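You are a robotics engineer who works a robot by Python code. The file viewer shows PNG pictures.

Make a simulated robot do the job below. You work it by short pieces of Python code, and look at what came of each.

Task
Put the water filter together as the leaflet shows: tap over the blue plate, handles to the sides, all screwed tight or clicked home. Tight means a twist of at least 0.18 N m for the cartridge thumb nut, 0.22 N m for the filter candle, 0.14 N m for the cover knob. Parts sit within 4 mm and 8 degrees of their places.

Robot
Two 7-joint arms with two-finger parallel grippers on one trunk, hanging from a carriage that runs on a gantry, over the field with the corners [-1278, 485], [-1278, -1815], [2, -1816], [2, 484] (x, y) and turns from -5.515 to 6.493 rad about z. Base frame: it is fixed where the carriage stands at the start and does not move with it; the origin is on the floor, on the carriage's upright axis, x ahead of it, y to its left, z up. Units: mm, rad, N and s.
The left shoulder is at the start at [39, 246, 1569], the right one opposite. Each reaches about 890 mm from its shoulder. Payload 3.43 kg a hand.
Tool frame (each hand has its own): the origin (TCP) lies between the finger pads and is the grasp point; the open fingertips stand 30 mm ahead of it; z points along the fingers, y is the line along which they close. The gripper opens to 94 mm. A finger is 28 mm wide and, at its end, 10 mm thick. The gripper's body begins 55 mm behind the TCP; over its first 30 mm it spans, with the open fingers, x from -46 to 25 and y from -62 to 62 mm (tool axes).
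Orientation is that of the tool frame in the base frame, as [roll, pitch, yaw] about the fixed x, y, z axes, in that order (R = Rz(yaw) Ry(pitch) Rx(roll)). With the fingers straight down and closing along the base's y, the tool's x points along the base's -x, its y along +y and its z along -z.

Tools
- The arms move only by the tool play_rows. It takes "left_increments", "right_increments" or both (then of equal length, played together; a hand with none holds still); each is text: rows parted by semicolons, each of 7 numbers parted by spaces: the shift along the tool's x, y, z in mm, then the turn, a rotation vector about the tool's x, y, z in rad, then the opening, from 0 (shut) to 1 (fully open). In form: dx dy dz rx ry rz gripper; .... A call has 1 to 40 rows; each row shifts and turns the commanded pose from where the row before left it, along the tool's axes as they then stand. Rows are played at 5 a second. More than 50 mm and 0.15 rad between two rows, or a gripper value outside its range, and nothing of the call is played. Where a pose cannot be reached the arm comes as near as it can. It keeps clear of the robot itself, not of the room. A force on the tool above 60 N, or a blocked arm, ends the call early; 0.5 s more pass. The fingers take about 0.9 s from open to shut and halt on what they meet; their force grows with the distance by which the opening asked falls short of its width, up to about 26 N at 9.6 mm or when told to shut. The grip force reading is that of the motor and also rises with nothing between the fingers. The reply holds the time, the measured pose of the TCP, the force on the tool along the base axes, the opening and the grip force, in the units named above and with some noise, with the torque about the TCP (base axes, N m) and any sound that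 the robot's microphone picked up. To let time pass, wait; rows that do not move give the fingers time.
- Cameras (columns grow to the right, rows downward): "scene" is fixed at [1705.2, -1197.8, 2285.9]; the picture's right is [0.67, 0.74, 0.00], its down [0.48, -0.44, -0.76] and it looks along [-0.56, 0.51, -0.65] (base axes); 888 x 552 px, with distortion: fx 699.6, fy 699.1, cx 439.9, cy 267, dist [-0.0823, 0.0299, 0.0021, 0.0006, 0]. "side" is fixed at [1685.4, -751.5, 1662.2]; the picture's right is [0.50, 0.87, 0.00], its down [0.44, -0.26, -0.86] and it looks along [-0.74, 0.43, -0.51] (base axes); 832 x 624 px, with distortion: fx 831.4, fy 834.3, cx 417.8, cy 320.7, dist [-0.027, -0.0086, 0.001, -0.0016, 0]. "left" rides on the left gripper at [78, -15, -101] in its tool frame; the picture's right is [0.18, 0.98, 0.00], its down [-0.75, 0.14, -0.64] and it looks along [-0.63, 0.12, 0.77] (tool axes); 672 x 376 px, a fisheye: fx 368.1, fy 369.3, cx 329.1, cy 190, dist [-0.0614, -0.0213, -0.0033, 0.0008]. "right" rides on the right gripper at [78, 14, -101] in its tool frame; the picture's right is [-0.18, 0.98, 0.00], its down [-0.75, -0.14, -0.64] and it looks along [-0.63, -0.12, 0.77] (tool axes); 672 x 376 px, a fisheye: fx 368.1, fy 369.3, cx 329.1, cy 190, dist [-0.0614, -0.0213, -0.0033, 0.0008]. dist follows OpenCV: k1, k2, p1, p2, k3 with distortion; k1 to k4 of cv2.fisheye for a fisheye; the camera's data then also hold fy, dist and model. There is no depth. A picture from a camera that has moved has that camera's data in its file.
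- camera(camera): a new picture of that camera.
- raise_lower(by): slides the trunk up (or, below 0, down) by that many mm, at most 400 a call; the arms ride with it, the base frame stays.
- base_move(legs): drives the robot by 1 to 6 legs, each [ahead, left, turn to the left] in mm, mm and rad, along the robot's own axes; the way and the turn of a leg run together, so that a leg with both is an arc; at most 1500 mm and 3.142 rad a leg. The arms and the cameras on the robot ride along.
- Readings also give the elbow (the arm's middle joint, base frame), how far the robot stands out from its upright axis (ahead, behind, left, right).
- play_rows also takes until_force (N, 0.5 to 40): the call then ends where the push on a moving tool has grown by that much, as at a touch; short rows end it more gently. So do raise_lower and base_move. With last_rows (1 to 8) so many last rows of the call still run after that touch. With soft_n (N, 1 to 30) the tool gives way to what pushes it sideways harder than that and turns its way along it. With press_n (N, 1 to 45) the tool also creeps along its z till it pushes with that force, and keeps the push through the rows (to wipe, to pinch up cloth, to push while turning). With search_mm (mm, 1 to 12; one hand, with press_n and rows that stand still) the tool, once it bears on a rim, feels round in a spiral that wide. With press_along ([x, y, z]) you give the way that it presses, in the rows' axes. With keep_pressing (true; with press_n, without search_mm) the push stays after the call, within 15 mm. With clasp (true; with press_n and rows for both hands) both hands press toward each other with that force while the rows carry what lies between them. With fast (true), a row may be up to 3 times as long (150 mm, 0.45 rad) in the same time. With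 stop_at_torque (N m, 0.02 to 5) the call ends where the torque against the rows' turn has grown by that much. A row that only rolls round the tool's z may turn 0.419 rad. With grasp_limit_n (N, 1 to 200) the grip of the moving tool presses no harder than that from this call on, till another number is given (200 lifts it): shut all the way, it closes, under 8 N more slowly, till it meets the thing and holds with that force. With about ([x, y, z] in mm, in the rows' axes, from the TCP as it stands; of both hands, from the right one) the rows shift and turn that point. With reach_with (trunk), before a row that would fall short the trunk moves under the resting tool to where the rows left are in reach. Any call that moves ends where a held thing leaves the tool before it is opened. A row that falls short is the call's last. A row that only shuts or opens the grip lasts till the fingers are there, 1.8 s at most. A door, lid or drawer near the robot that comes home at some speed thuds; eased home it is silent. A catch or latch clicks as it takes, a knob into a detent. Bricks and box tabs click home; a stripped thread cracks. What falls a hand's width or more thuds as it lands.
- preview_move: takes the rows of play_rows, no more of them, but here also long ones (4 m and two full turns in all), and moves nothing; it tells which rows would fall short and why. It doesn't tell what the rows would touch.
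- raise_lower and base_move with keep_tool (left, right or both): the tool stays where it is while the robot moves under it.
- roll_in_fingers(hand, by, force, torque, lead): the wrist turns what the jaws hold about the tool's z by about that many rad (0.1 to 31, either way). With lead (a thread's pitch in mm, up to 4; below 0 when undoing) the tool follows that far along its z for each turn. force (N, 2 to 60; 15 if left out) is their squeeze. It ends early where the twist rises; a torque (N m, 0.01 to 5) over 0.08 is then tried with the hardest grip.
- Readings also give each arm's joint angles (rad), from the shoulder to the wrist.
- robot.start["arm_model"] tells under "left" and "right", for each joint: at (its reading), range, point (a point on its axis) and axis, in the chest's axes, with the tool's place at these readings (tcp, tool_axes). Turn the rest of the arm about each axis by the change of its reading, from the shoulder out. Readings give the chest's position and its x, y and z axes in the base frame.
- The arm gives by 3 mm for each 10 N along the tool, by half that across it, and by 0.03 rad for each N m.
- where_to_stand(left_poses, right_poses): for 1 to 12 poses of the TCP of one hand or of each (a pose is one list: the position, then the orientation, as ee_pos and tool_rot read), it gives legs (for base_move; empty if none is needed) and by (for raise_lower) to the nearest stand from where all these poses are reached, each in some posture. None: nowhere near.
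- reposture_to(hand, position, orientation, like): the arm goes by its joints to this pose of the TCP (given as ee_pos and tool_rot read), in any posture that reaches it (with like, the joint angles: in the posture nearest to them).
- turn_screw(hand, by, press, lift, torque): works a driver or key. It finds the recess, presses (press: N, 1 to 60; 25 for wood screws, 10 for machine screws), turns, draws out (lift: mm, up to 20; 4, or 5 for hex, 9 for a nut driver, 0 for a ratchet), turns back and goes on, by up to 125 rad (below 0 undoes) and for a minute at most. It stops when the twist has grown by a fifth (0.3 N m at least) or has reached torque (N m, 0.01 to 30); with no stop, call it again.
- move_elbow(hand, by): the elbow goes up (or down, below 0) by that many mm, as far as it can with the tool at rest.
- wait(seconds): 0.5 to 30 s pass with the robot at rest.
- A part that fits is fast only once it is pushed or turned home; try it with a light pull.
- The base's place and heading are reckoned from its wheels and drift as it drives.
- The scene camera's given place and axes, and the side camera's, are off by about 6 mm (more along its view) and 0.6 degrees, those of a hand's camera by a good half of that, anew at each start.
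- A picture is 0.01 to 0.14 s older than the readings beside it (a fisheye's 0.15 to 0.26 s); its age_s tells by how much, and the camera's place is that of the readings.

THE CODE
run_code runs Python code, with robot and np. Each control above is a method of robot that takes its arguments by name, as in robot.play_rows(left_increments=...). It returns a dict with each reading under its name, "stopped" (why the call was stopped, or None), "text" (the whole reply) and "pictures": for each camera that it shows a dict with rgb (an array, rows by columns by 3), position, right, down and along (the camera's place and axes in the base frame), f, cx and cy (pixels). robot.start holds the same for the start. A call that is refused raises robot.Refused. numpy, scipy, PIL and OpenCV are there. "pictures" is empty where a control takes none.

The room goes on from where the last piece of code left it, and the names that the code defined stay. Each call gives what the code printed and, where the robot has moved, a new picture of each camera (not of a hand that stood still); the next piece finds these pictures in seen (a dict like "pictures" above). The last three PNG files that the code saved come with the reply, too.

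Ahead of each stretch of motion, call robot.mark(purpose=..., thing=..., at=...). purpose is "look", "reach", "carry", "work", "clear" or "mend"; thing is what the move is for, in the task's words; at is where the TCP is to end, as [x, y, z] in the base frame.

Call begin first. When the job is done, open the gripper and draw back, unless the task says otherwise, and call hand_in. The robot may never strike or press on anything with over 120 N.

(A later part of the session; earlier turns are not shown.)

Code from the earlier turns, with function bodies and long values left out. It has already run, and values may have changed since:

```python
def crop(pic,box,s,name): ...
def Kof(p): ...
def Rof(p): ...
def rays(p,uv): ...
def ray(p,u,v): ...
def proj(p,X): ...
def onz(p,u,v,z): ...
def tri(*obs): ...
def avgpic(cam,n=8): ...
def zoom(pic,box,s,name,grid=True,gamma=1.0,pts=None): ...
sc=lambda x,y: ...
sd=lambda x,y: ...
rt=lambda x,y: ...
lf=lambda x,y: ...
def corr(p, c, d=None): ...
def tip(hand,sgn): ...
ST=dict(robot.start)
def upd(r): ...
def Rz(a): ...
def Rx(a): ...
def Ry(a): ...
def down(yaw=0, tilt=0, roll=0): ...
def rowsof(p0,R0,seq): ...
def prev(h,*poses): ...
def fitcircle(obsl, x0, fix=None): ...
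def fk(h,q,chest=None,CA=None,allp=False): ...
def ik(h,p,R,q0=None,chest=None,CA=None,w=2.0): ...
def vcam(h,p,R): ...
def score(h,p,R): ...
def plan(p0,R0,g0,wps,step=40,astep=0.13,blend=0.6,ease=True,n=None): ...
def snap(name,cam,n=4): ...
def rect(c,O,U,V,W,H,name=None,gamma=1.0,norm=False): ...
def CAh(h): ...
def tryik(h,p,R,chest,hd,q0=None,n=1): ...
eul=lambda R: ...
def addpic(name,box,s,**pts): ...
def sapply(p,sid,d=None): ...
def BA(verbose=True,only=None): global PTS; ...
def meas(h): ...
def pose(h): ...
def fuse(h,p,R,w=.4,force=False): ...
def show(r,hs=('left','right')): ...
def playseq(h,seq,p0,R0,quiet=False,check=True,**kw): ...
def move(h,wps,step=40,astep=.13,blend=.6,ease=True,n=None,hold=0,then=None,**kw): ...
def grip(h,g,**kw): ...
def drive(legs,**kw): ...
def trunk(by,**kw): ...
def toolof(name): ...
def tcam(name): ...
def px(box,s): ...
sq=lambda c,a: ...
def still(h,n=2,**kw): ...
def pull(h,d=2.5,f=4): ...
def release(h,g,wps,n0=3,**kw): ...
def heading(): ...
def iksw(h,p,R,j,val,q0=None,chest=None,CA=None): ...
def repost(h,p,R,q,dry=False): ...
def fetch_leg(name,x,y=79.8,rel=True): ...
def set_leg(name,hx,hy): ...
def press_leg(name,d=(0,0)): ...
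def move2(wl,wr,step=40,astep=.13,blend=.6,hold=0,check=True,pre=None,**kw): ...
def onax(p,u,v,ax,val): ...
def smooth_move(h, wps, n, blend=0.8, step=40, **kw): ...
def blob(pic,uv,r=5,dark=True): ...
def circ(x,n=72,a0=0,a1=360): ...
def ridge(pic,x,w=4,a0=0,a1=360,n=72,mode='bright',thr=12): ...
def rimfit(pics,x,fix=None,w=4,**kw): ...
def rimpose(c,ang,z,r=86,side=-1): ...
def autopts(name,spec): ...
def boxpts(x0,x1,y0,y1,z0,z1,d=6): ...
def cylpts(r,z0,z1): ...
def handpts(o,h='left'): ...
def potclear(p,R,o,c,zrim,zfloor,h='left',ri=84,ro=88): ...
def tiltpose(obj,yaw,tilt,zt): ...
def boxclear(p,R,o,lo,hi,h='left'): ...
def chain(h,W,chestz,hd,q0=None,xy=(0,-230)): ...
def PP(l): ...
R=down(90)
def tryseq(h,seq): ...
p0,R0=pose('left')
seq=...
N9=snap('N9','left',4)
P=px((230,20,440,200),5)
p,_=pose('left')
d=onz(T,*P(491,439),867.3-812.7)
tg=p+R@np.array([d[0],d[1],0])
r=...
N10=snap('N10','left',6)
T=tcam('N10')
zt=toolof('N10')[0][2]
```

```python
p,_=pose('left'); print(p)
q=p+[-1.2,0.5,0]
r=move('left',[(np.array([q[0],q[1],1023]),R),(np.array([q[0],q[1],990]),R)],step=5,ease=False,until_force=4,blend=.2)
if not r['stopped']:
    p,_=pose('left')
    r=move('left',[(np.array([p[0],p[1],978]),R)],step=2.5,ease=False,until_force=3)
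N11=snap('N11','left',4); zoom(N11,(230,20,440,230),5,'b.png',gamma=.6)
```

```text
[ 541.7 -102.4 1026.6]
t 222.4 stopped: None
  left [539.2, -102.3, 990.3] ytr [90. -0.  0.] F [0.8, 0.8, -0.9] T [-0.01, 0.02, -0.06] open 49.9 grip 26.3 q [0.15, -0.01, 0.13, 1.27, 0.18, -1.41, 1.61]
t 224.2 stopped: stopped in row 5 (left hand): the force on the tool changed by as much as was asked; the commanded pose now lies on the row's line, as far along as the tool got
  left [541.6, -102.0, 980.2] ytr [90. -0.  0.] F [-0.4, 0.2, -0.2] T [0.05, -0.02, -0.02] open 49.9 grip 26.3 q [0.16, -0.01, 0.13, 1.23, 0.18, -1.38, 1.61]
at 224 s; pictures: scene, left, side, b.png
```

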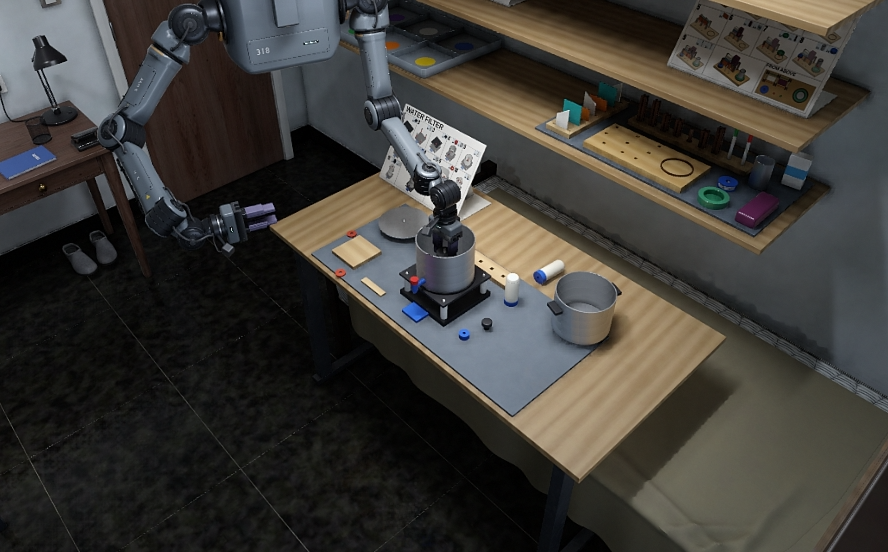

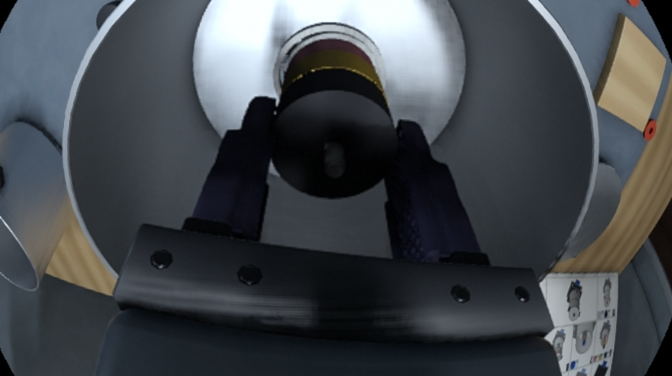

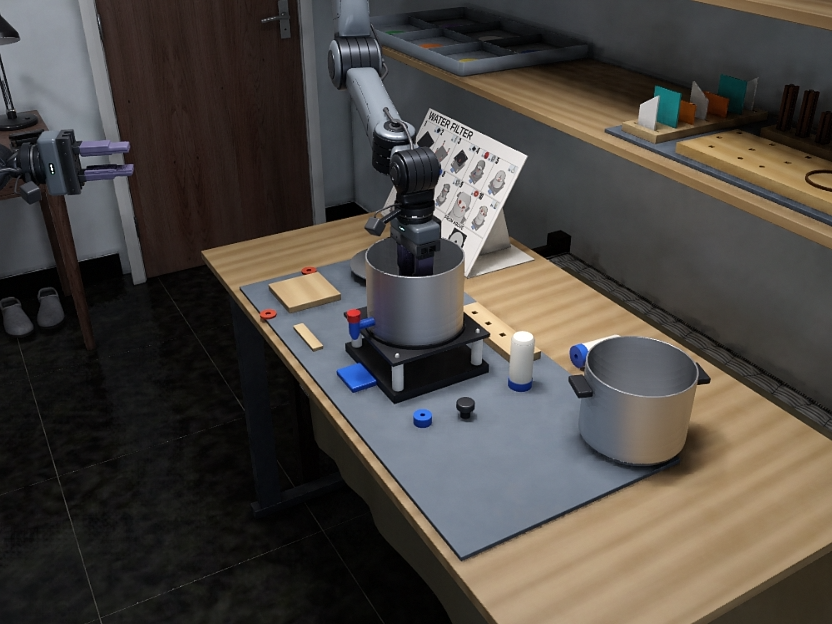

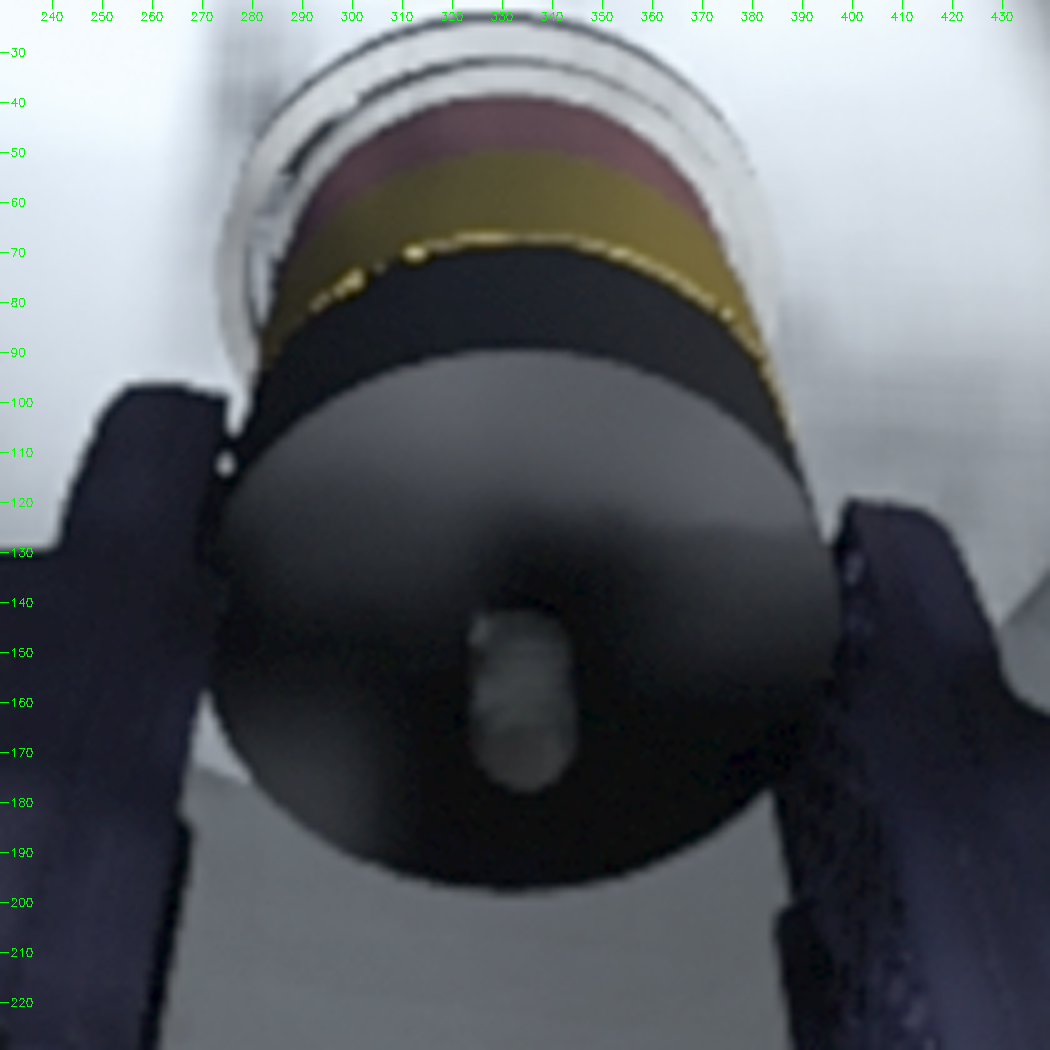

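```python
q0=ST['left_joint angles']
for xy,hd in [((0,-30),-65),((0,-130),-60),((0,-230),-55),((0,-230),-65)]:
    print(xy,hd)
    chain('left',[([541,-101,1085],down(90)),([690,-175,1085],down(70))],1598,hd,q0,xy)
    chain('left',[([700,-180,935],down(70)),([710,-183.5,820],down(70))],1450,hd,q0,xy)
    chain('left',[([700,-180,1070],down(70)),([541,-101,1070],down(90)),([541,-101,995],down(90)),([541,-101,995],down(-120))],1625,hd,q0,xy)
```

```text
(0, -30) -65
    [ 541. -101. 1085.] [-0.18, -0.02, 0.51, 1.86, 0.55, -1.72, 1.66] 0.0 [ 234.3   73.9 1259.8]
    [ 690. -175. 1085.] [0.26, 0.2, 0.6, 1.29, 0.34, -1.63, 1.39] 0.0 [ 364.2  -24.5 1287.4]
    [ 700. -180.  935.] [0.29, 0.22, 0.62, 1.25, 0.23, -1.61, 1.48] 0.0 [ 372.8  -28.9 1143.9]
    [ 710.  -183.5  820. ] [0.44, 0.3, 0.67, 0.67, 0.15, -1.19, 1.5] 0.0 [ 413.   -55.3 1172.2]
    [ 700. -180. 1070.] [0.31, 0.22, 0.64, 1.11, 0.18, -1.49, 1.5] 0.0 [ 374.9  -34.1 1321.1]
    [ 541. -101. 1070.] [-0.13, -0.07, 0.54, 1.73, 0.64, -1.59, 1.52] 0.0 [ 226.8   51.5 1285.3]
    [ 541. -101.  995.] [-0.07, -0.13, 0.7, 1.51, 0.27, -1.37, 1.73] 0.0 [ 219.6   27.  1285.6]
    [ 541. -101.  995.] [1.0, -0.14, 2.1, 1.43, 0.88, -0.48, 2.48] 0.0 [ 337.2 -222.1 1428.1]
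(0, -130) -60
    [ 541. -101. 1085.] [-0.23, -0.06, 0.63, 1.91, 0.61, -1.71, 1.38] 0.0 [ 205.4    1.6 1261.7]
    [ 690. -175. 1085.] [0.19, 0.19, 0.65, 1.38, 0.41, -1.65, 1.19] 0.0 [ 346.8  -74.8 1279. ]
    [ 700. -180.  935.] [0.21, 0.2, 0.71, 1.35, 0.16, -1.63, 1.39] 0.0 [ 353.   -77.9 1133.6]
    [ 710.  -183.5  820. ] [0.33, 0.26, 0.74, 0.84, 0.11, -1.25, 1.39] 0.0 [ 388.6  -96.1 1152.3]
    [ 700. -180. 1070.] [0.22, 0.19, 0.72, 1.22, 0.11, -1.52, 1.41] 0.0 [ 355.1  -81.4 1309.9]
    [ 541. -101. 1070.] [-0.16, -0.12, 0.68, 1.78, 0.67, -1.59, 1.26] 0.0 [ 201.2  -26.  1286.6]
    [ 541. -101.  995.] [-0.09, -0.17, 0.85, 1.56, 0.2, -1.37, 1.56] 0.0 [ 198.3  -48.9 1286.7]
    [ 541. -101.  995.] [0.9, -0.12, 2.04, 1.47, 0.94, -0.61, 2.35] 0.0 [ 350.1 -271.6 1403.2]
(0, -230) -55
    [ 541. -101. 1085.] [-0.21, -0.09, 0.79, 1.9, 0.62, -1.72, 1.12] 0.0 [ 190.5  -87.  1261.3]
    [ 690. -175. 1085.] [0.15, 0.19, 0.73, 1.41, 0.43, -1.66, 1.0] 0.0 [ 335.6 -133.  1276.6]
    [ 700. -180.  935.] [0.17, 0.19, 0.8, 1.38, 0.08, -1.64, 1.28] 0.0 [ 340.4 -135.9 1130.4]
    [ 710.  -183.5  820. ] [0.27, 0.27, 0.81, 0.9, 0.06, -1.27, 1.29] 0.0 [ 376.4 -145.1 1146.4]
    [ 700. -180. 1070.] [0.18, 0.2, 0.82, 1.26, 0.02, -1.53, 1.32] 0.0 [ 343.1 -136.8 1306.4]
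    [ 541. -101. 1070.] [-0.13, -0.14, 0.86, 1.77, 0.62, -1.59, 1.04] 0.0 [ 191.4 -115.4 1286.5]
    [ 541. -101.  995.] [-0.03, -0.18, 1.03, 1.55, 0.32, -1.36, 1.18] 0.0 [ 199.1 -145.3 1286.6]
    [ 541. -101.  995.] [0.79, -0.06, 1.97, 1.45, 1.01, -0.72, 2.24] 0.0 [ 364.8 -307.6 1377.1]
(0, -230) -65
    [ 541. -101. 1085.] [-0.21, -0.15, 1.04, 1.91, 0.77, -1.72, 0.9] 0.0 [ 196.8 -122.3 1262.9]
    [ 690. -175. 1085.] [0.06, 0.19, 0.96, 1.47, 0.54, -1.68, 0.84] 0.0 [ 336.7 -159.3 1271.8]
    [ 700. -180.  935.] [0.09, 0.18, 1.07, 1.46, 0.09, -1.66, 1.19] 0.0 [ 338.  -165.4 1124.2]
    [ 710.  -183.5  820. ] [0.16, 0.26, 1.08, 1.0, 0.07, -1.3, 1.2] 0.0 [ 370.3 -172.9 1135.9]
    [ 700. -180. 1070.] [0.1, 0.18, 1.08, 1.34, 0.02, -1.55, 1.24] 0.0 [ 339.9 -166.5 1299.8]
    [ 541. -101. 1070.] [-0.1, -0.18, 1.13, 1.78, 0.79, -1.59, 0.77] 0.0 [ 203.  -158.4 1286.8]
    [ 541. -101.  995.] [0.22, -0.16, 1.48, 1.51, 0.86, -1.26, 0.39] 0.0 [ 250.7 -241.5 1294.3]
    [ 541. -101.  995.] [0.68, 0.05, 2.05, 1.47, 1.05, -0.84, 2.24] 0.0 [ 366.3 -324.9 1354.2]
at 224 s; pictures: none, as the robot has not moved
```

```python
def arcleg(xy,hd):
    x,y,h0=ST['robot x, y, heading']; th=np.radians(hd)-h0
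    c=Rz(-np.degrees(h0+th/2))[:2,:2]@(np.array(xy,float)-[x,y]); s=np.sinc(th/2/np.pi)
    return [float(c[0]/s),float(c[1]/s),float(th)]
robot.mark(purpose='reach',thing='cartridge thumb nut',at=[710,-183.5,820])
p0,R0=pose('left')
seq=[(p0,R,0.7)]+plan(p0,R,0.7,[(np.array([541,-101.4,1080]),R),(np.array([665,-162,1085]),down(80),.55)],40,.13,.6)
r=playseq('left',seq,p0,R0)
leg=arcleg((-4,-60),-65); print(leg)
drive([leg],keep_tool='left');
```

```text
t 227.0 stopped: None
  left [664.5, -161.9, 1085.7] ytr [80.1 -0.2 -0. ] F [0.0, -0.2, -0.3] T [0.02, 0.0, 0.01] open 52.7 grip 0.0 q [0.56, 0.02, 0.06, 0.95, 0.15, -1.51, 1.53]
[-116.9214646160249, 127.82395093341775, -0.7954640137963143]
t 233.9 stopped: None
  left [663.3, -173.3, 1086.4] ytr [79.2 -0.4  0.1] F [-0.9, -0.5, 0.0] T [0.0, 0.01, 0.01] open 52.2 grip 0.0 q [0.14, 0.15, 0.66, 1.46, 0.39, -1.67, 1.47]
  right [-9.9, -504.5, 1200.1] ytr [113.9  -0.1 -89.8] F [-0.2, 0.9, 0.4] T [-0.02, 0.01, -0.02] open 27.8 grip 0.1 q [0.32, 0.83, -0.71, 1.38, -1.05, 0.94, -1.49]
[1.7, -57.5, -1.147] [-1.8, -62.2, 1598.1]
at 234 s; pictures: scene, right, left, side
```

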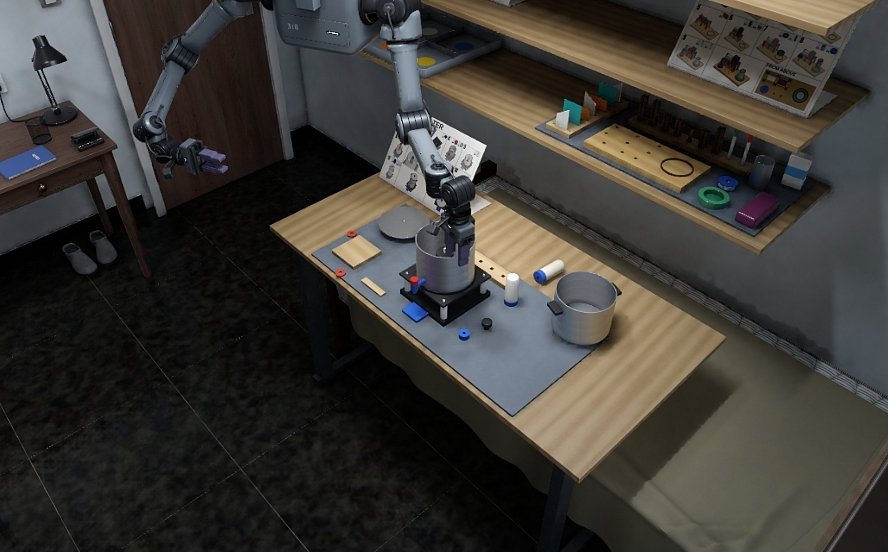

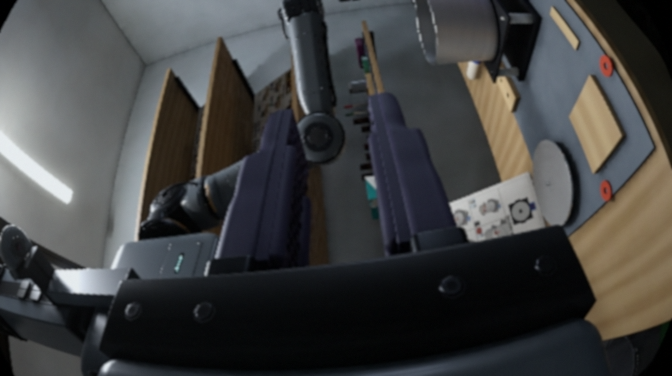

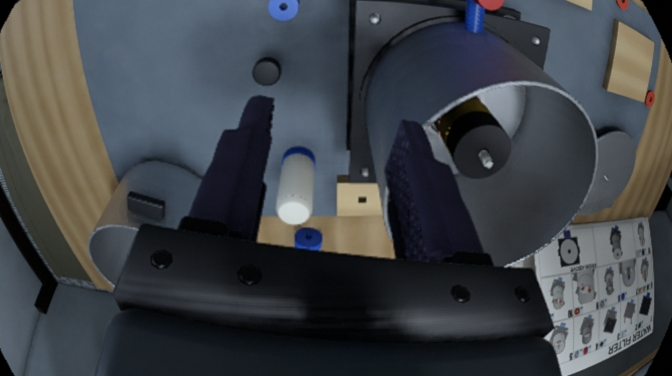

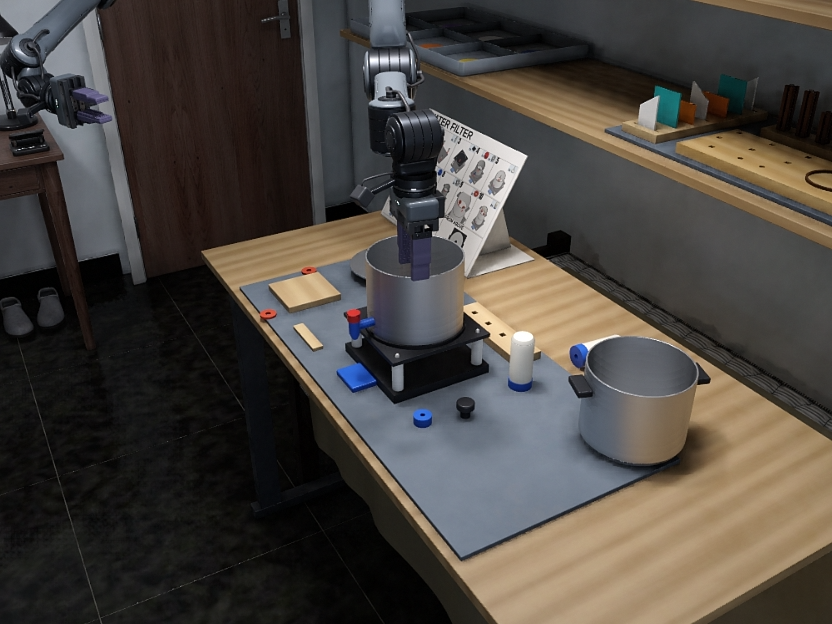

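```python
O1=snap('O1','left',4)
pts=np.array([[540.6,-101.5,976],[710.2,-183.5,804.8],[731,-110.5,817],[703,26,892],[696,164,799]])
zoom(O1,(220,0,620,280),3,'a.png',gamma=.8,pts=np.r_[proj(O1,pts),proj(O1,circ([541.4,-101,1016,86],80))])
rimfit([O1],[541,-101,1016,86],fix={3:86},w=8,mode='bright')
def armclear(h,q,ch,CA,c=(541.4,-101),zr=1016,rr=88):
    P_,Rt,J=fk(h,q,ch,CA,True)
    C=circ([c[0],c[1],zr,rr],120)
    S=np.linspace(J[3],J[5],30)
    return np.linalg.norm(S[:,None]-C[None],axis=2).min(),J[3]
q0=np.array(ST['left_joint angles'])
for xy in [(-2,-62),(-2,-230),(-2,-380)]:
  for cz in (1455,1480,1500,1520):
    ch=np.array([*xy,cz],float); out=[]
    for v in (0.7,0.0,-0.7,-1.2):
        q,e=iksw('left',np.array([710,-183.5,820]),down(80),2,v,q0,ch,Rz(-65.7))
        d,el=armclear('left',q,ch,Rz(-65.7)); out.append((v,round(e),round(d),round(q[3],2),round(q[4],2)))
    print(xy,cz,out)
```

```text
rim [ 543.1 -100.5 1015.1   86. ] n [41] med 0.25
(-2, -62) 1455 [(0.7, 0, 38, np.float64(0.75), np.float64(-0.06)), (0.0, 0, 59, np.float64(0.42), np.float64(-0.85)), (-0.7, 1, 71, np.float64(0.03), np.float64(-0.88)), (-1.2, 1, 71, np.float64(0.03), np.float64(-0.88))]
(-2, -62) 1480 [(0.7, 0, 49, np.float64(0.54), np.float64(0.02)), (0.0, 0, 69, np.float64(0.07), np.float64(-0.57)), (-0.7, 3, 69, np.float64(0.06), np.float64(-0.64)), (-1.2, 5, 69, np.float64(0.07), np.float64(-0.69))]
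(-2, -62) 1500 [(0.7, 2, 65, np.float64(0.18), np.float64(0.03)), (0.0, 3, 66, np.float64(0.14), np.float64(-0.19)), (-0.7, 5, 67, np.float64(0.12), np.float64(-0.31)), (-1.2, 7, 67, np.float64(0.11), np.float64(-0.37))]
(-2, -62) 1520 [(0.7, 15, 64, np.float64(0.18), np.float64(0.0)), (0.0, 15, 65, np.float64(0.17), np.float64(-0.05)), (-0.7, 15, 65, np.float64(0.16), np.float64(-0.11)), (-1.2, 16, 65, np.float64(0.16), np.float64(-0.15))]
(-2, -230) 1455 [(0.7, 0, 47, np.float64(0.77), np.float64(-0.88)), (0.0, 0, 60, np.float64(0.7), np.float64(-1.0)), (-0.7, 1, 60, np.float64(0.69), np.float64(-1.0)), (-1.2, 2, 61, np.float64(0.68), np.float64(-0.99))]
(-2, -230) 1480 [(0.7, 0, 53, np.float64(0.66), np.float64(-0.73)), (0.0, 0, 67, np.float64(0.52), np.float64(-0.92)), (-0.7, 1, 70, np.float64(0.49), np.float64(-0.92)), (-1.2, 3, 71, np.float64(0.46), np.float64(-0.92))]
(-2, -230) 1500 [(0.7, 0, 59, np.float64(0.53), np.float64(-0.6)), (0.0, 0, 74, np.float64(0.25), np.float64(-0.82)), (-0.7, 2, 78, np.float64(0.11), np.float64(-0.85)), (-1.2, 3, 78, np.float64(0.04), np.float64(-0.85))]
(-2, -230) 1520 [(0.7, 0, 69, np.float64(0.31), np.float64(-0.44)), (0.0, 2, 77, np.float64(0.08), np.float64(-0.53)), (-0.7, 5, 76, np.float64(0.08), np.float64(-0.62)), (-1.2, 13, 74, np.float64(0.14), np.float64(-0.8))]
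(-2, -380) 1455 [(0.7, 0, 65, np.float64(0.56), np.float64(-0.96)), (0.0, 0, 75, np.float64(0.58), np.float64(-0.93)), (-0.7, 2, 76, np.float64(0.56), np.float64(-0.93)), (-1.2, 3, 76, np.float64(0.54), np.float64(-0.92))]
(-2, -380) 1480 [(0.7, 0, 74, np.float64(0.34), np.float64(-0.82)), (0.0, 2, 82, np.float64(0.16), np.float64(-0.89)), (-0.7, 0, 85, np.float64(0.06), np.float64(-0.84)), (-1.2, 1, 85, np.float64(0.03), np.float64(-0.84))]
(-2, -380) 1500 [(0.7, 1, 82, np.float64(0.08), np.float64(-0.55)), (0.0, 3, 82, np.float64(0.07), np.float64(-0.62)), (-0.7, 8, 82, np.float64(0.08), np.float64(-0.72)), (-1.2, 10, 81, np.float64(0.13), np.float64(-0.8))]
(-2, -380) 1520 [(0.7, 4, 80, np.float64(0.16), np.float64(-0.15)), (0.0, 6, 80, np.float64(0.14), np.float64(-0.26)), (-0.7, 8, 81, np.float64(0.12), np.float64(-0.35)), (-1.2, 9, 81, np.float64(0.11), np.float64(-0.41))]
at 234 s; pictures: a.png
```

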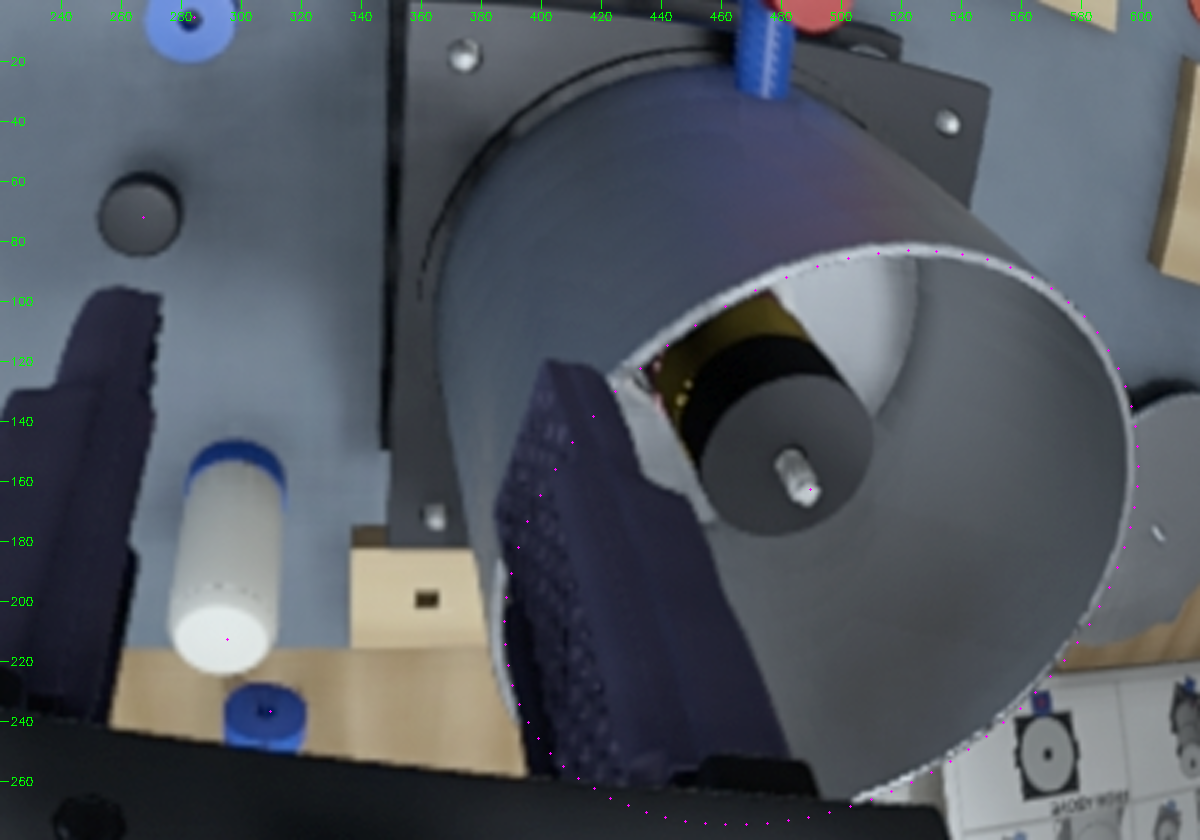

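```python
RN=down(80)
r=move('left',[(np.array([705,-182,1050]),RN),(np.array([711.5,-183,942]),RN)],step=35)
q=np.array(ST['left_joint angles']); ch=np.array(ST['chest position']); CA=np.array(ST['chest axes']).T
print(ch,ST['left_elbow'],armclear('left',q,ch-[0,0,121],CA,c=(543,-100.5)))
O2=snap('O2','left',4)
zoom(O2,(250,0,420,130),6,'a.png',gamma=.8,pts=proj(O2,circ([711.7,-183,804.8,16],30)))
```

```text
t 235.6 stopped: None
  left [712.5, -181.1, 942.0] ytr [79.9  0.2 -0. ] F [0.2, 0.0, -0.5] T [0.01, 0.0, -0.03] open 52.2 grip 0.1 q [0.45, 0.33, 0.8, 0.55, 0.24, -1.08, 1.49]
[  -1.9  -62.4 1598.2] [423.5, -87.3, 1326.7] (np.float64(50.587353203927755), array([ 422.8,  -88.4, 1205.3]))
at 236 s; pictures: scene, left, side, a.png
```

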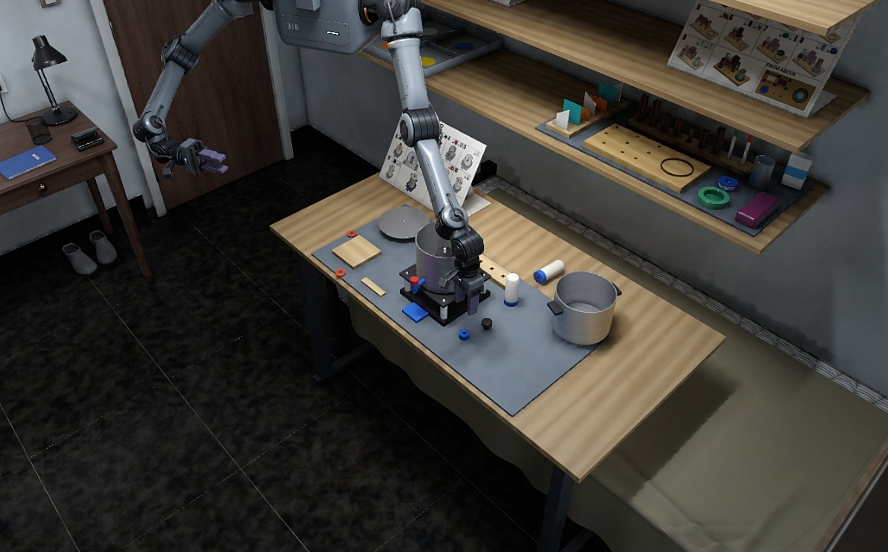

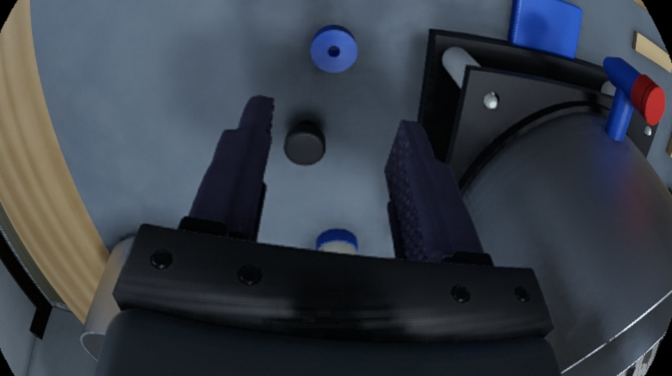

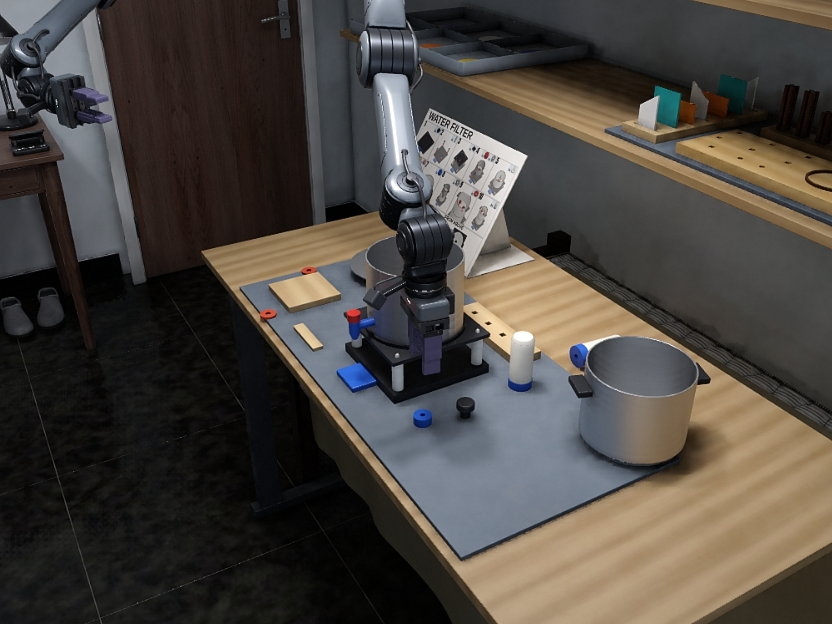

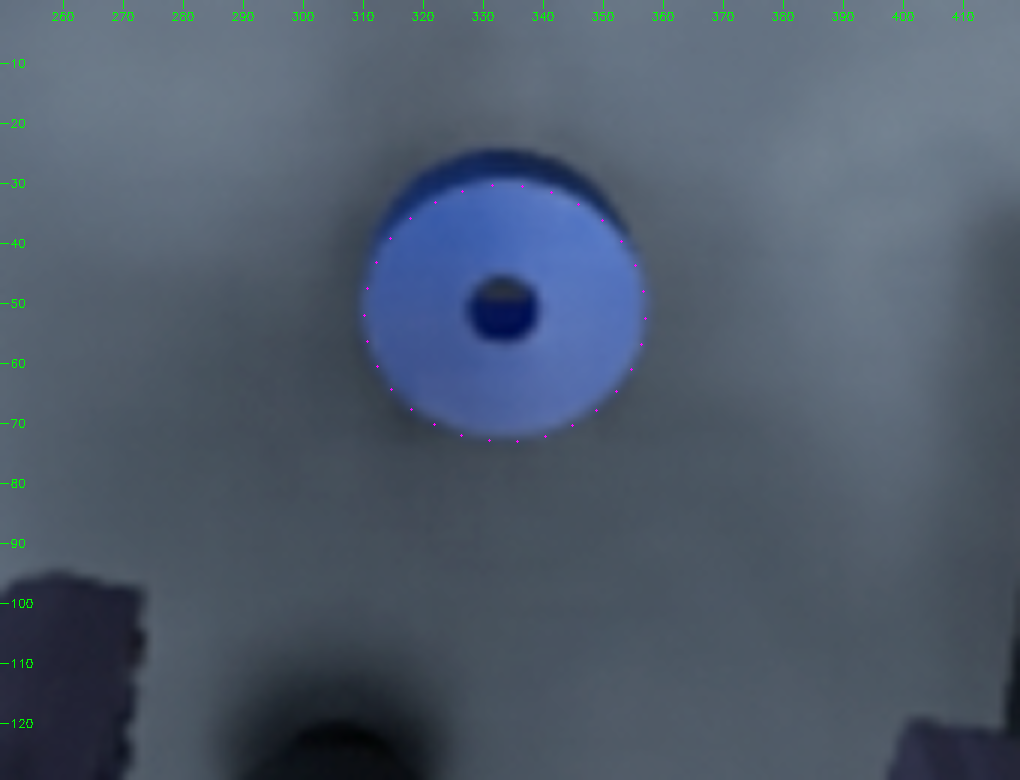

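```python
r=upd(robot.move_elbow(hand='left',by=45)); show(r,('left',))
q=np.array(ST['left_joint angles']); ch=np.array(ST['chest position']); CA=np.array(ST['chest axes']).T
print(ch,ST['left_elbow'],armclear('left',q,ch-[0,0,121],CA,c=(543,-100.5)))
```

```text
t 236.7 stopped: None
  left [712.9, -181.0, 942.1] ytr [79.9  0.1 -0.1] F [0.2, 0.8, 0.5] T [-0.03, 0.04, -0.03] open 52.2 grip 0.0 q [0.65, 0.39, 1.1, 0.28, 0.63, -0.81, 0.97]
[  -1.7  -62.4 1598. ] [460.2, -111.1, 1366.6] (np.float64(63.886787033196946), array([ 459.3, -114.5, 1244.8]))
at 237 s; pictures: scene, side
```

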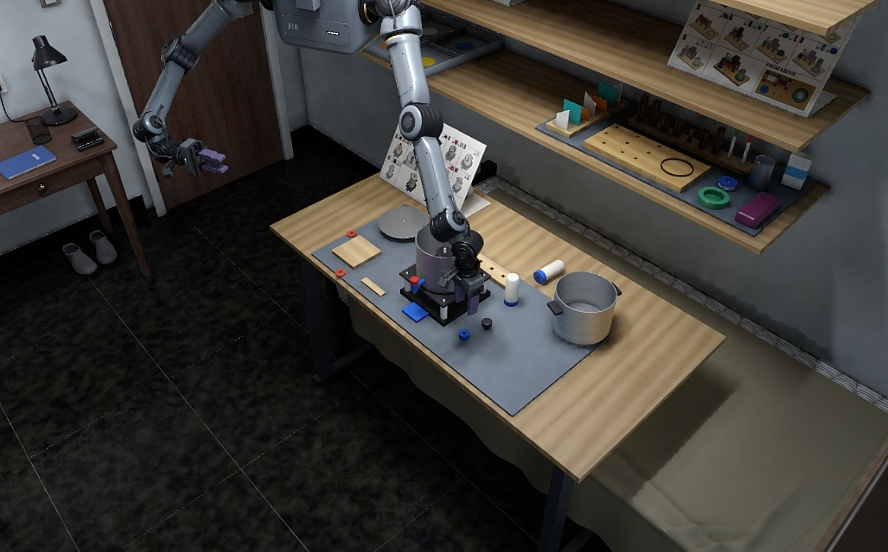

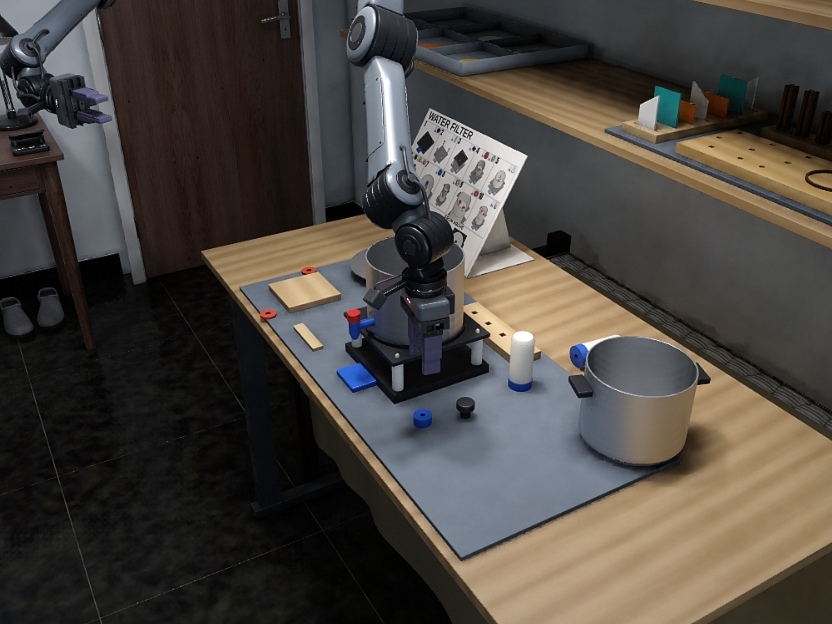

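```python
O3s=snap('O3s','side',3); O3c=snap('O3c','scene',3)
P_,Rt,J=fk('left',q,ch,CA,True); print(J,P_)
S=np.r_[np.linspace(J[3],J[4],12),np.linspace(J[4],J[5],6),[J[6]]]
rimup=circ([543,-100.5,1016+121,88],90)
zoom(O3s,(320,120,500,320),5,'a.png',gamma=.6,pts=np.r_[proj(O3s,S),proj(O3s,rimup)])
zoom(O3c,(400,160,510,290),7,'b.png',gamma=.6,pts=np.r_[proj(O3c,S),proj(O3c,rimup)])
O3r=snap('O3r','right',3)
zoom(O3r,(280,0,480,200),5,'c.png',gamma=.6,pts=np.r_[proj(O3r,S),proj(O3r,rimup)])
```

```text
[[ 172.8  -28.3 1598.1]
 [ 239.4    1.5 1598.1]
 [ 297.6  -35.1 1523.3]
 [ 459.3 -114.5 1365.8]
 [ 659.9 -206.4 1185.7]
 [ 711.5 -183.  1132. ]
 [ 711.5 -183.  1077. ]] [ 711.6 -183.1  942. ]
at 237 s; pictures: a.png, b.png, c.png
```

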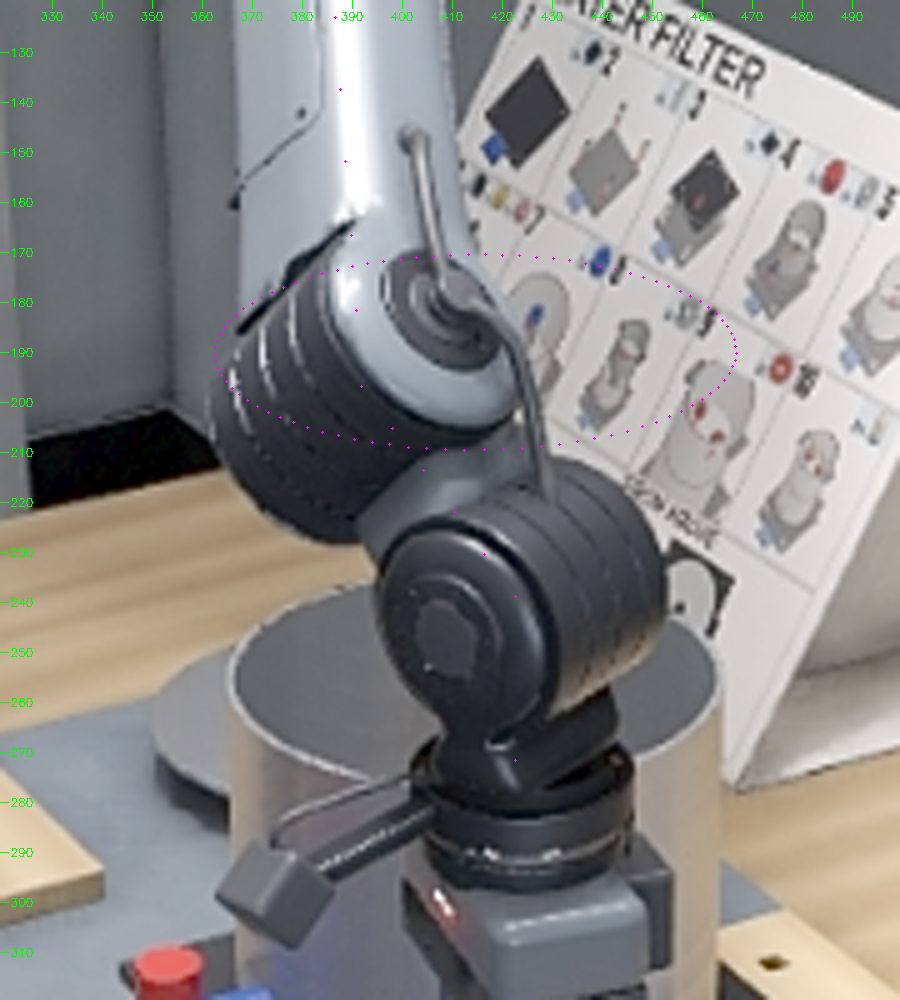

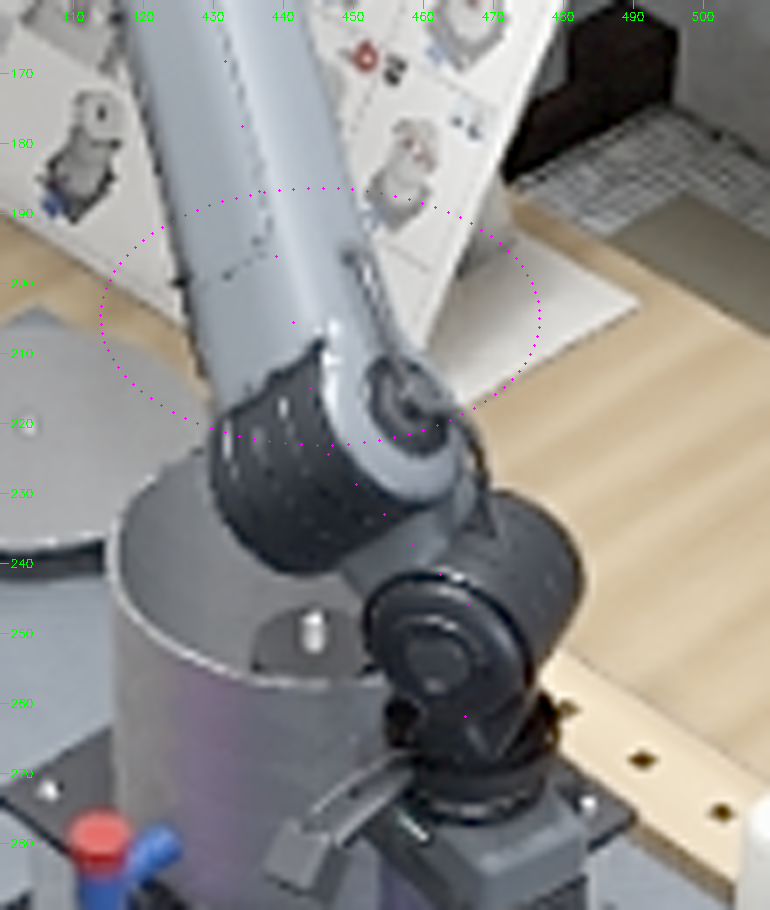

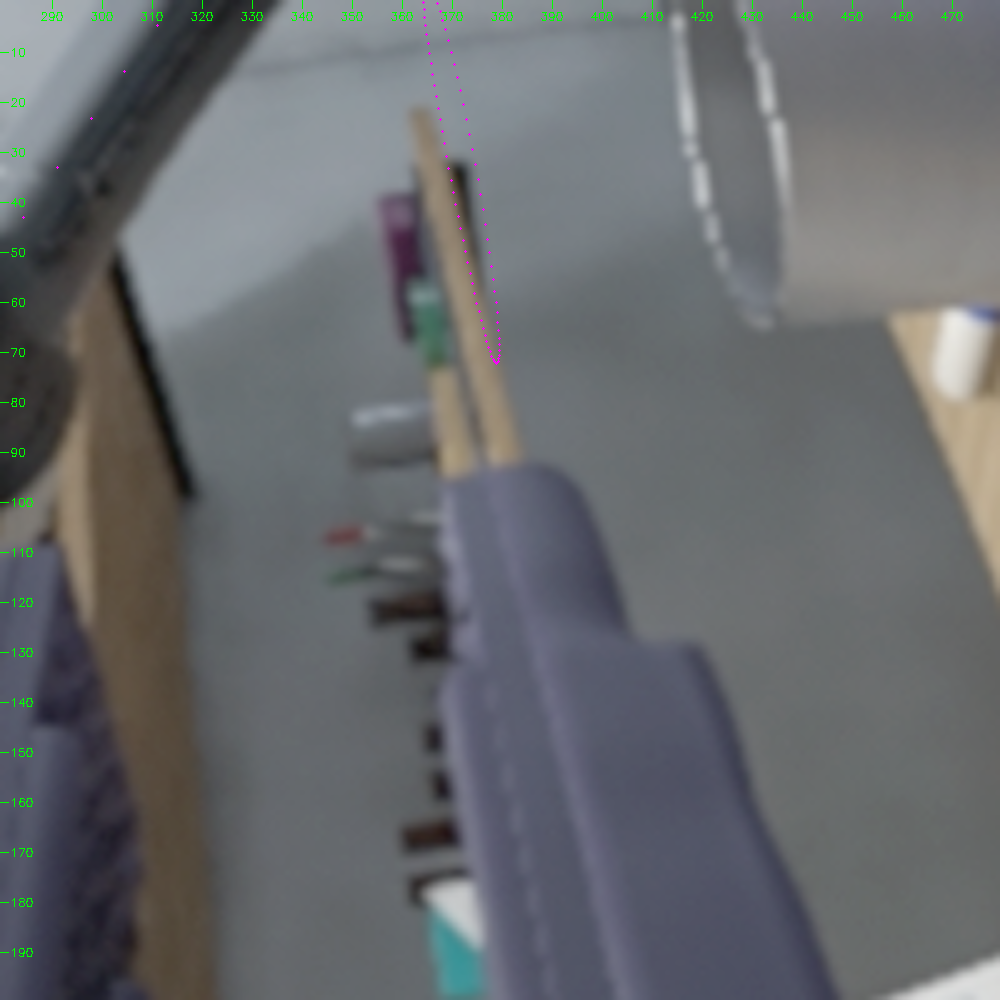

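```python
def armclear(h,q,ch,CA,c=(543,-100.5),zr=1016,rr=88):
    P_,Rt,J=fk(h,q,ch,CA,True)
    C=circ([c[0],c[1],zr,rr],120)
    d=lambda S: float(np.linalg.norm(np.atleast_2d(S)[:,None]-C[None],axis=2).min())
    return dict(tube=round(d(np.linspace(J[3],J[4],30))-36),j5=round(d(J[4])-56),j6=round(d(J[5])-56))
print(armclear('left',q,ch-[0,0,121],CA))
trunk(-92)
O4=snap('O4','left',4); T=tcam('O4'); zt=toolof('O4')[0][2]; print(toolof('O4')[0])
zoom(O4,(250,50,420,190),6,'a.png',gamma=.8,pts=np.r_[proj(T,circ([0,0,zt-804.8,16],30)),proj(T,circ([0,0,zt-804.8,4],12))])
```

```text
{'tube': 46, 'j5': 29, 'j6': 44}
t 238.4 stopped: None
  left [713.3, -181.4, 850.8] ytr [79.9  0.1 -0.1] F [0.9, 0.1, 0.2] T [0.04, -0.01, -0.01] open 52.2 grip 0.1 q [0.66, 0.39, 1.1, 0.28, 0.63, -0.81, 0.97]
  right [-8.5, -505.5, 1106.5] ytr [114.1  -0.1 -89.8] F [1.1, 0.3, -0.6] T [0.01, -0.01, -0.02] open 27.8 grip 0.1 q [0.32, 0.83, -0.71, 1.38, -1.05, 0.94, -1.49]
[-0.5, -61.0, 1505.3]
[ 714.7 -181.1  850. ]
at 238 s; pictures: scene, right, left, side, a.png
```

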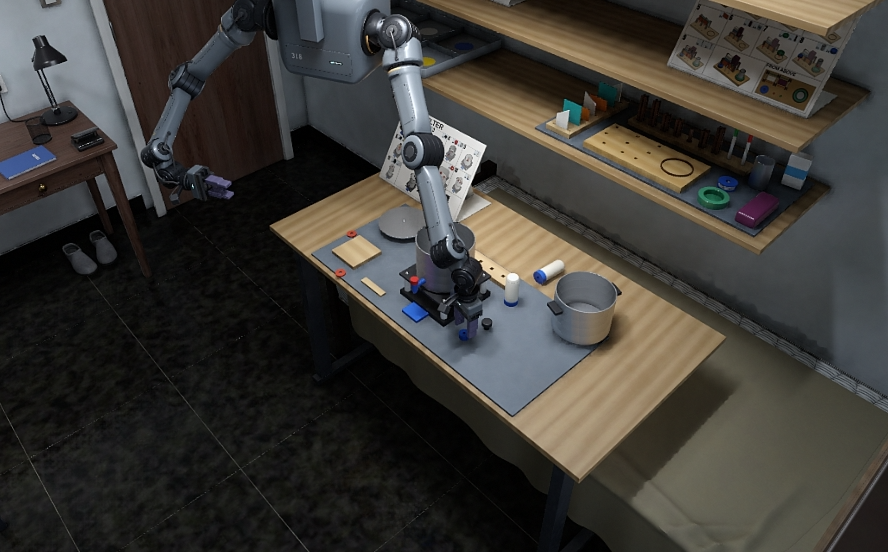

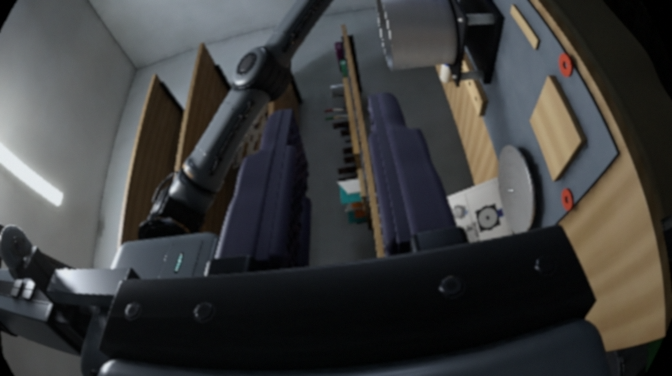

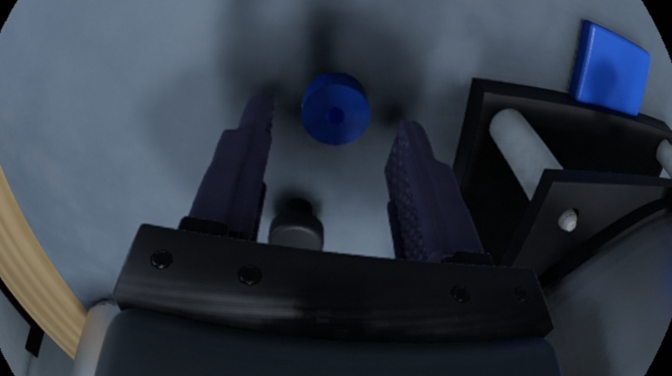

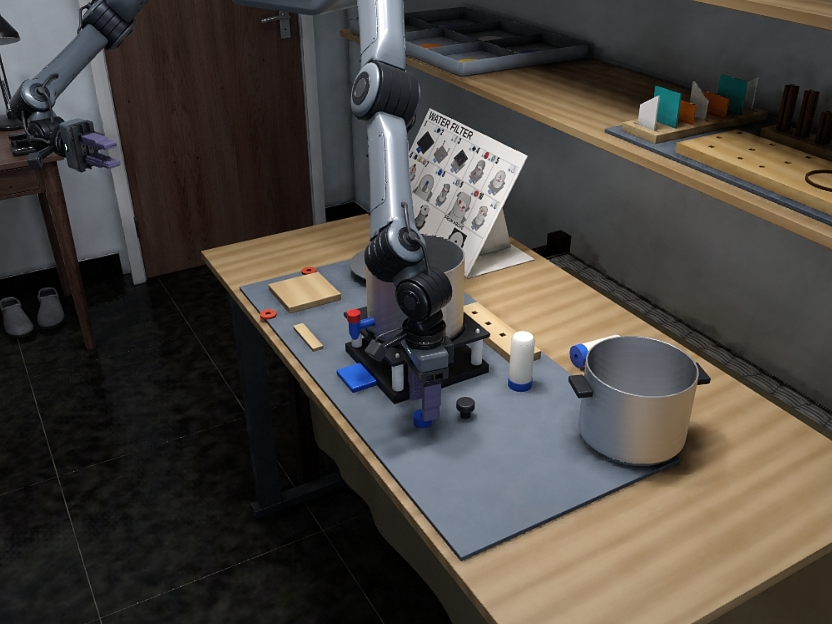

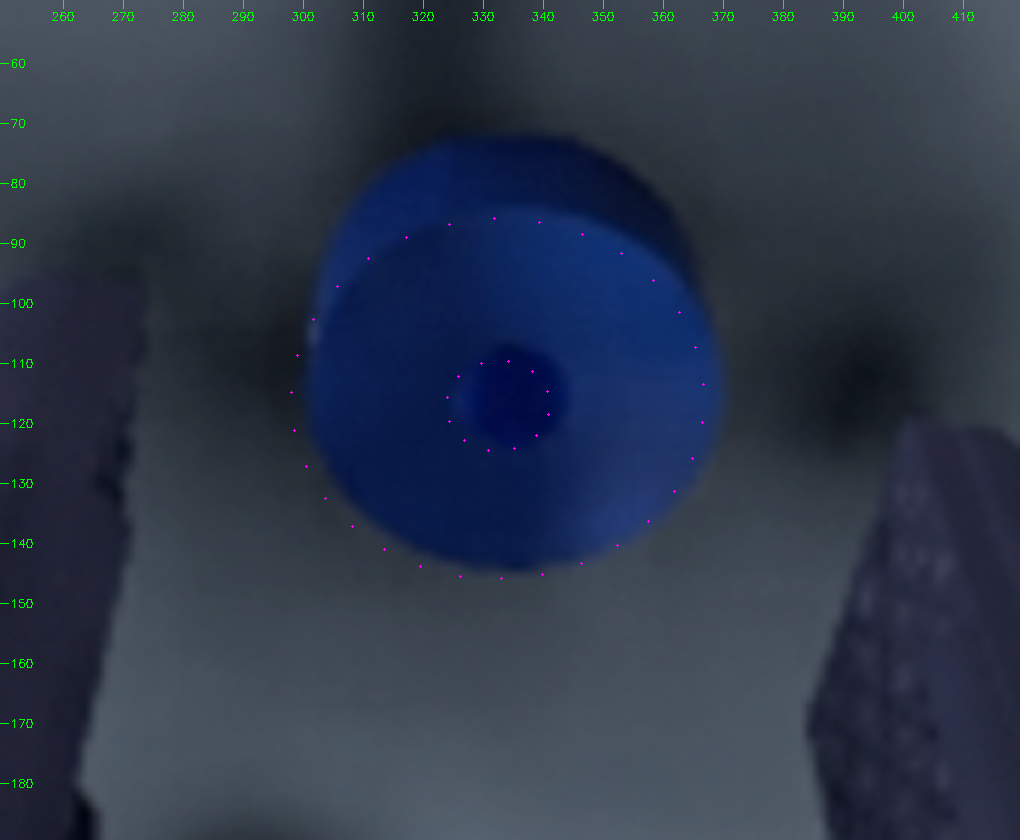

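```python
P=px((250,50,420,190),6)
top=PP([(306,385),(325,305),(400,235),(510,205),(620,232),(695,300),(725,390),(700,475),(620,545),(515,571),(400,545),(330,475)])
c,e=fitcircle([(T,top)],[0,0,45,16],fix={2:zt-804.8}); print(c,e)
trunk(-29.5)
p,Rn=pose('left'); print(p)
r=move('left',[(p+Rn@np.array([c[0],c[1]-0.2,0]),Rn)],n=1,ease=False,then=0.0)
O5=snap('O5','left',4); T=tcam('O5'); zt=toolof('O5')[0][2]; print(toolof('O5')[0])
zoom(O5,(250,70,420,210),6,'a.png',gamma=.7,pts=np.r_[proj(T,circ([0,0,zt-804.8,16],30)),proj(T,circ([0,0,zt-804.8,4],12))])
```

```text
[ 1.1  1.1 45.2 16.2] 0.1229202529367102
t 239.4 stopped: None
  left [712.9, -182.1, 820.5] ytr [79.9  0.1 -0. ] F [-0.2, -0.5, -0.2] T [0.01, -0.02, -0.01] open 52.2 grip 0.1 q [0.65, 0.39, 1.1, 0.28, 0.63, -0.81, 0.97]
  right [-10.0, -504.5, 1077.5] ytr [114.1  -0.1 -89.7] F [0.0, -0.7, -0.2] T [-0.04, -0.01, -0.03] open 27.8 grip 0.0 q [0.32, 0.83, -0.7, 1.38, -1.05, 0.94, -1.49]
[-0.8, -61.1, 1476.4]
[ 712.9 -182.1  820.5]
t 240.6 stopped: None
  left [711.7, -181.6, 819.5] ytr [79.9  0.3 -0.1] F [-0.1, 0.8, 0.1] T [0.05, 0.0, -0.02] open 29.8 grip 25.9 q [0.65, 0.38, 1.1, 0.29, 0.64, -0.81, 0.96]
[ 710.8 -181.5  820.3]
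at 241 s; pictures: scene, right, left, side, a.png
```

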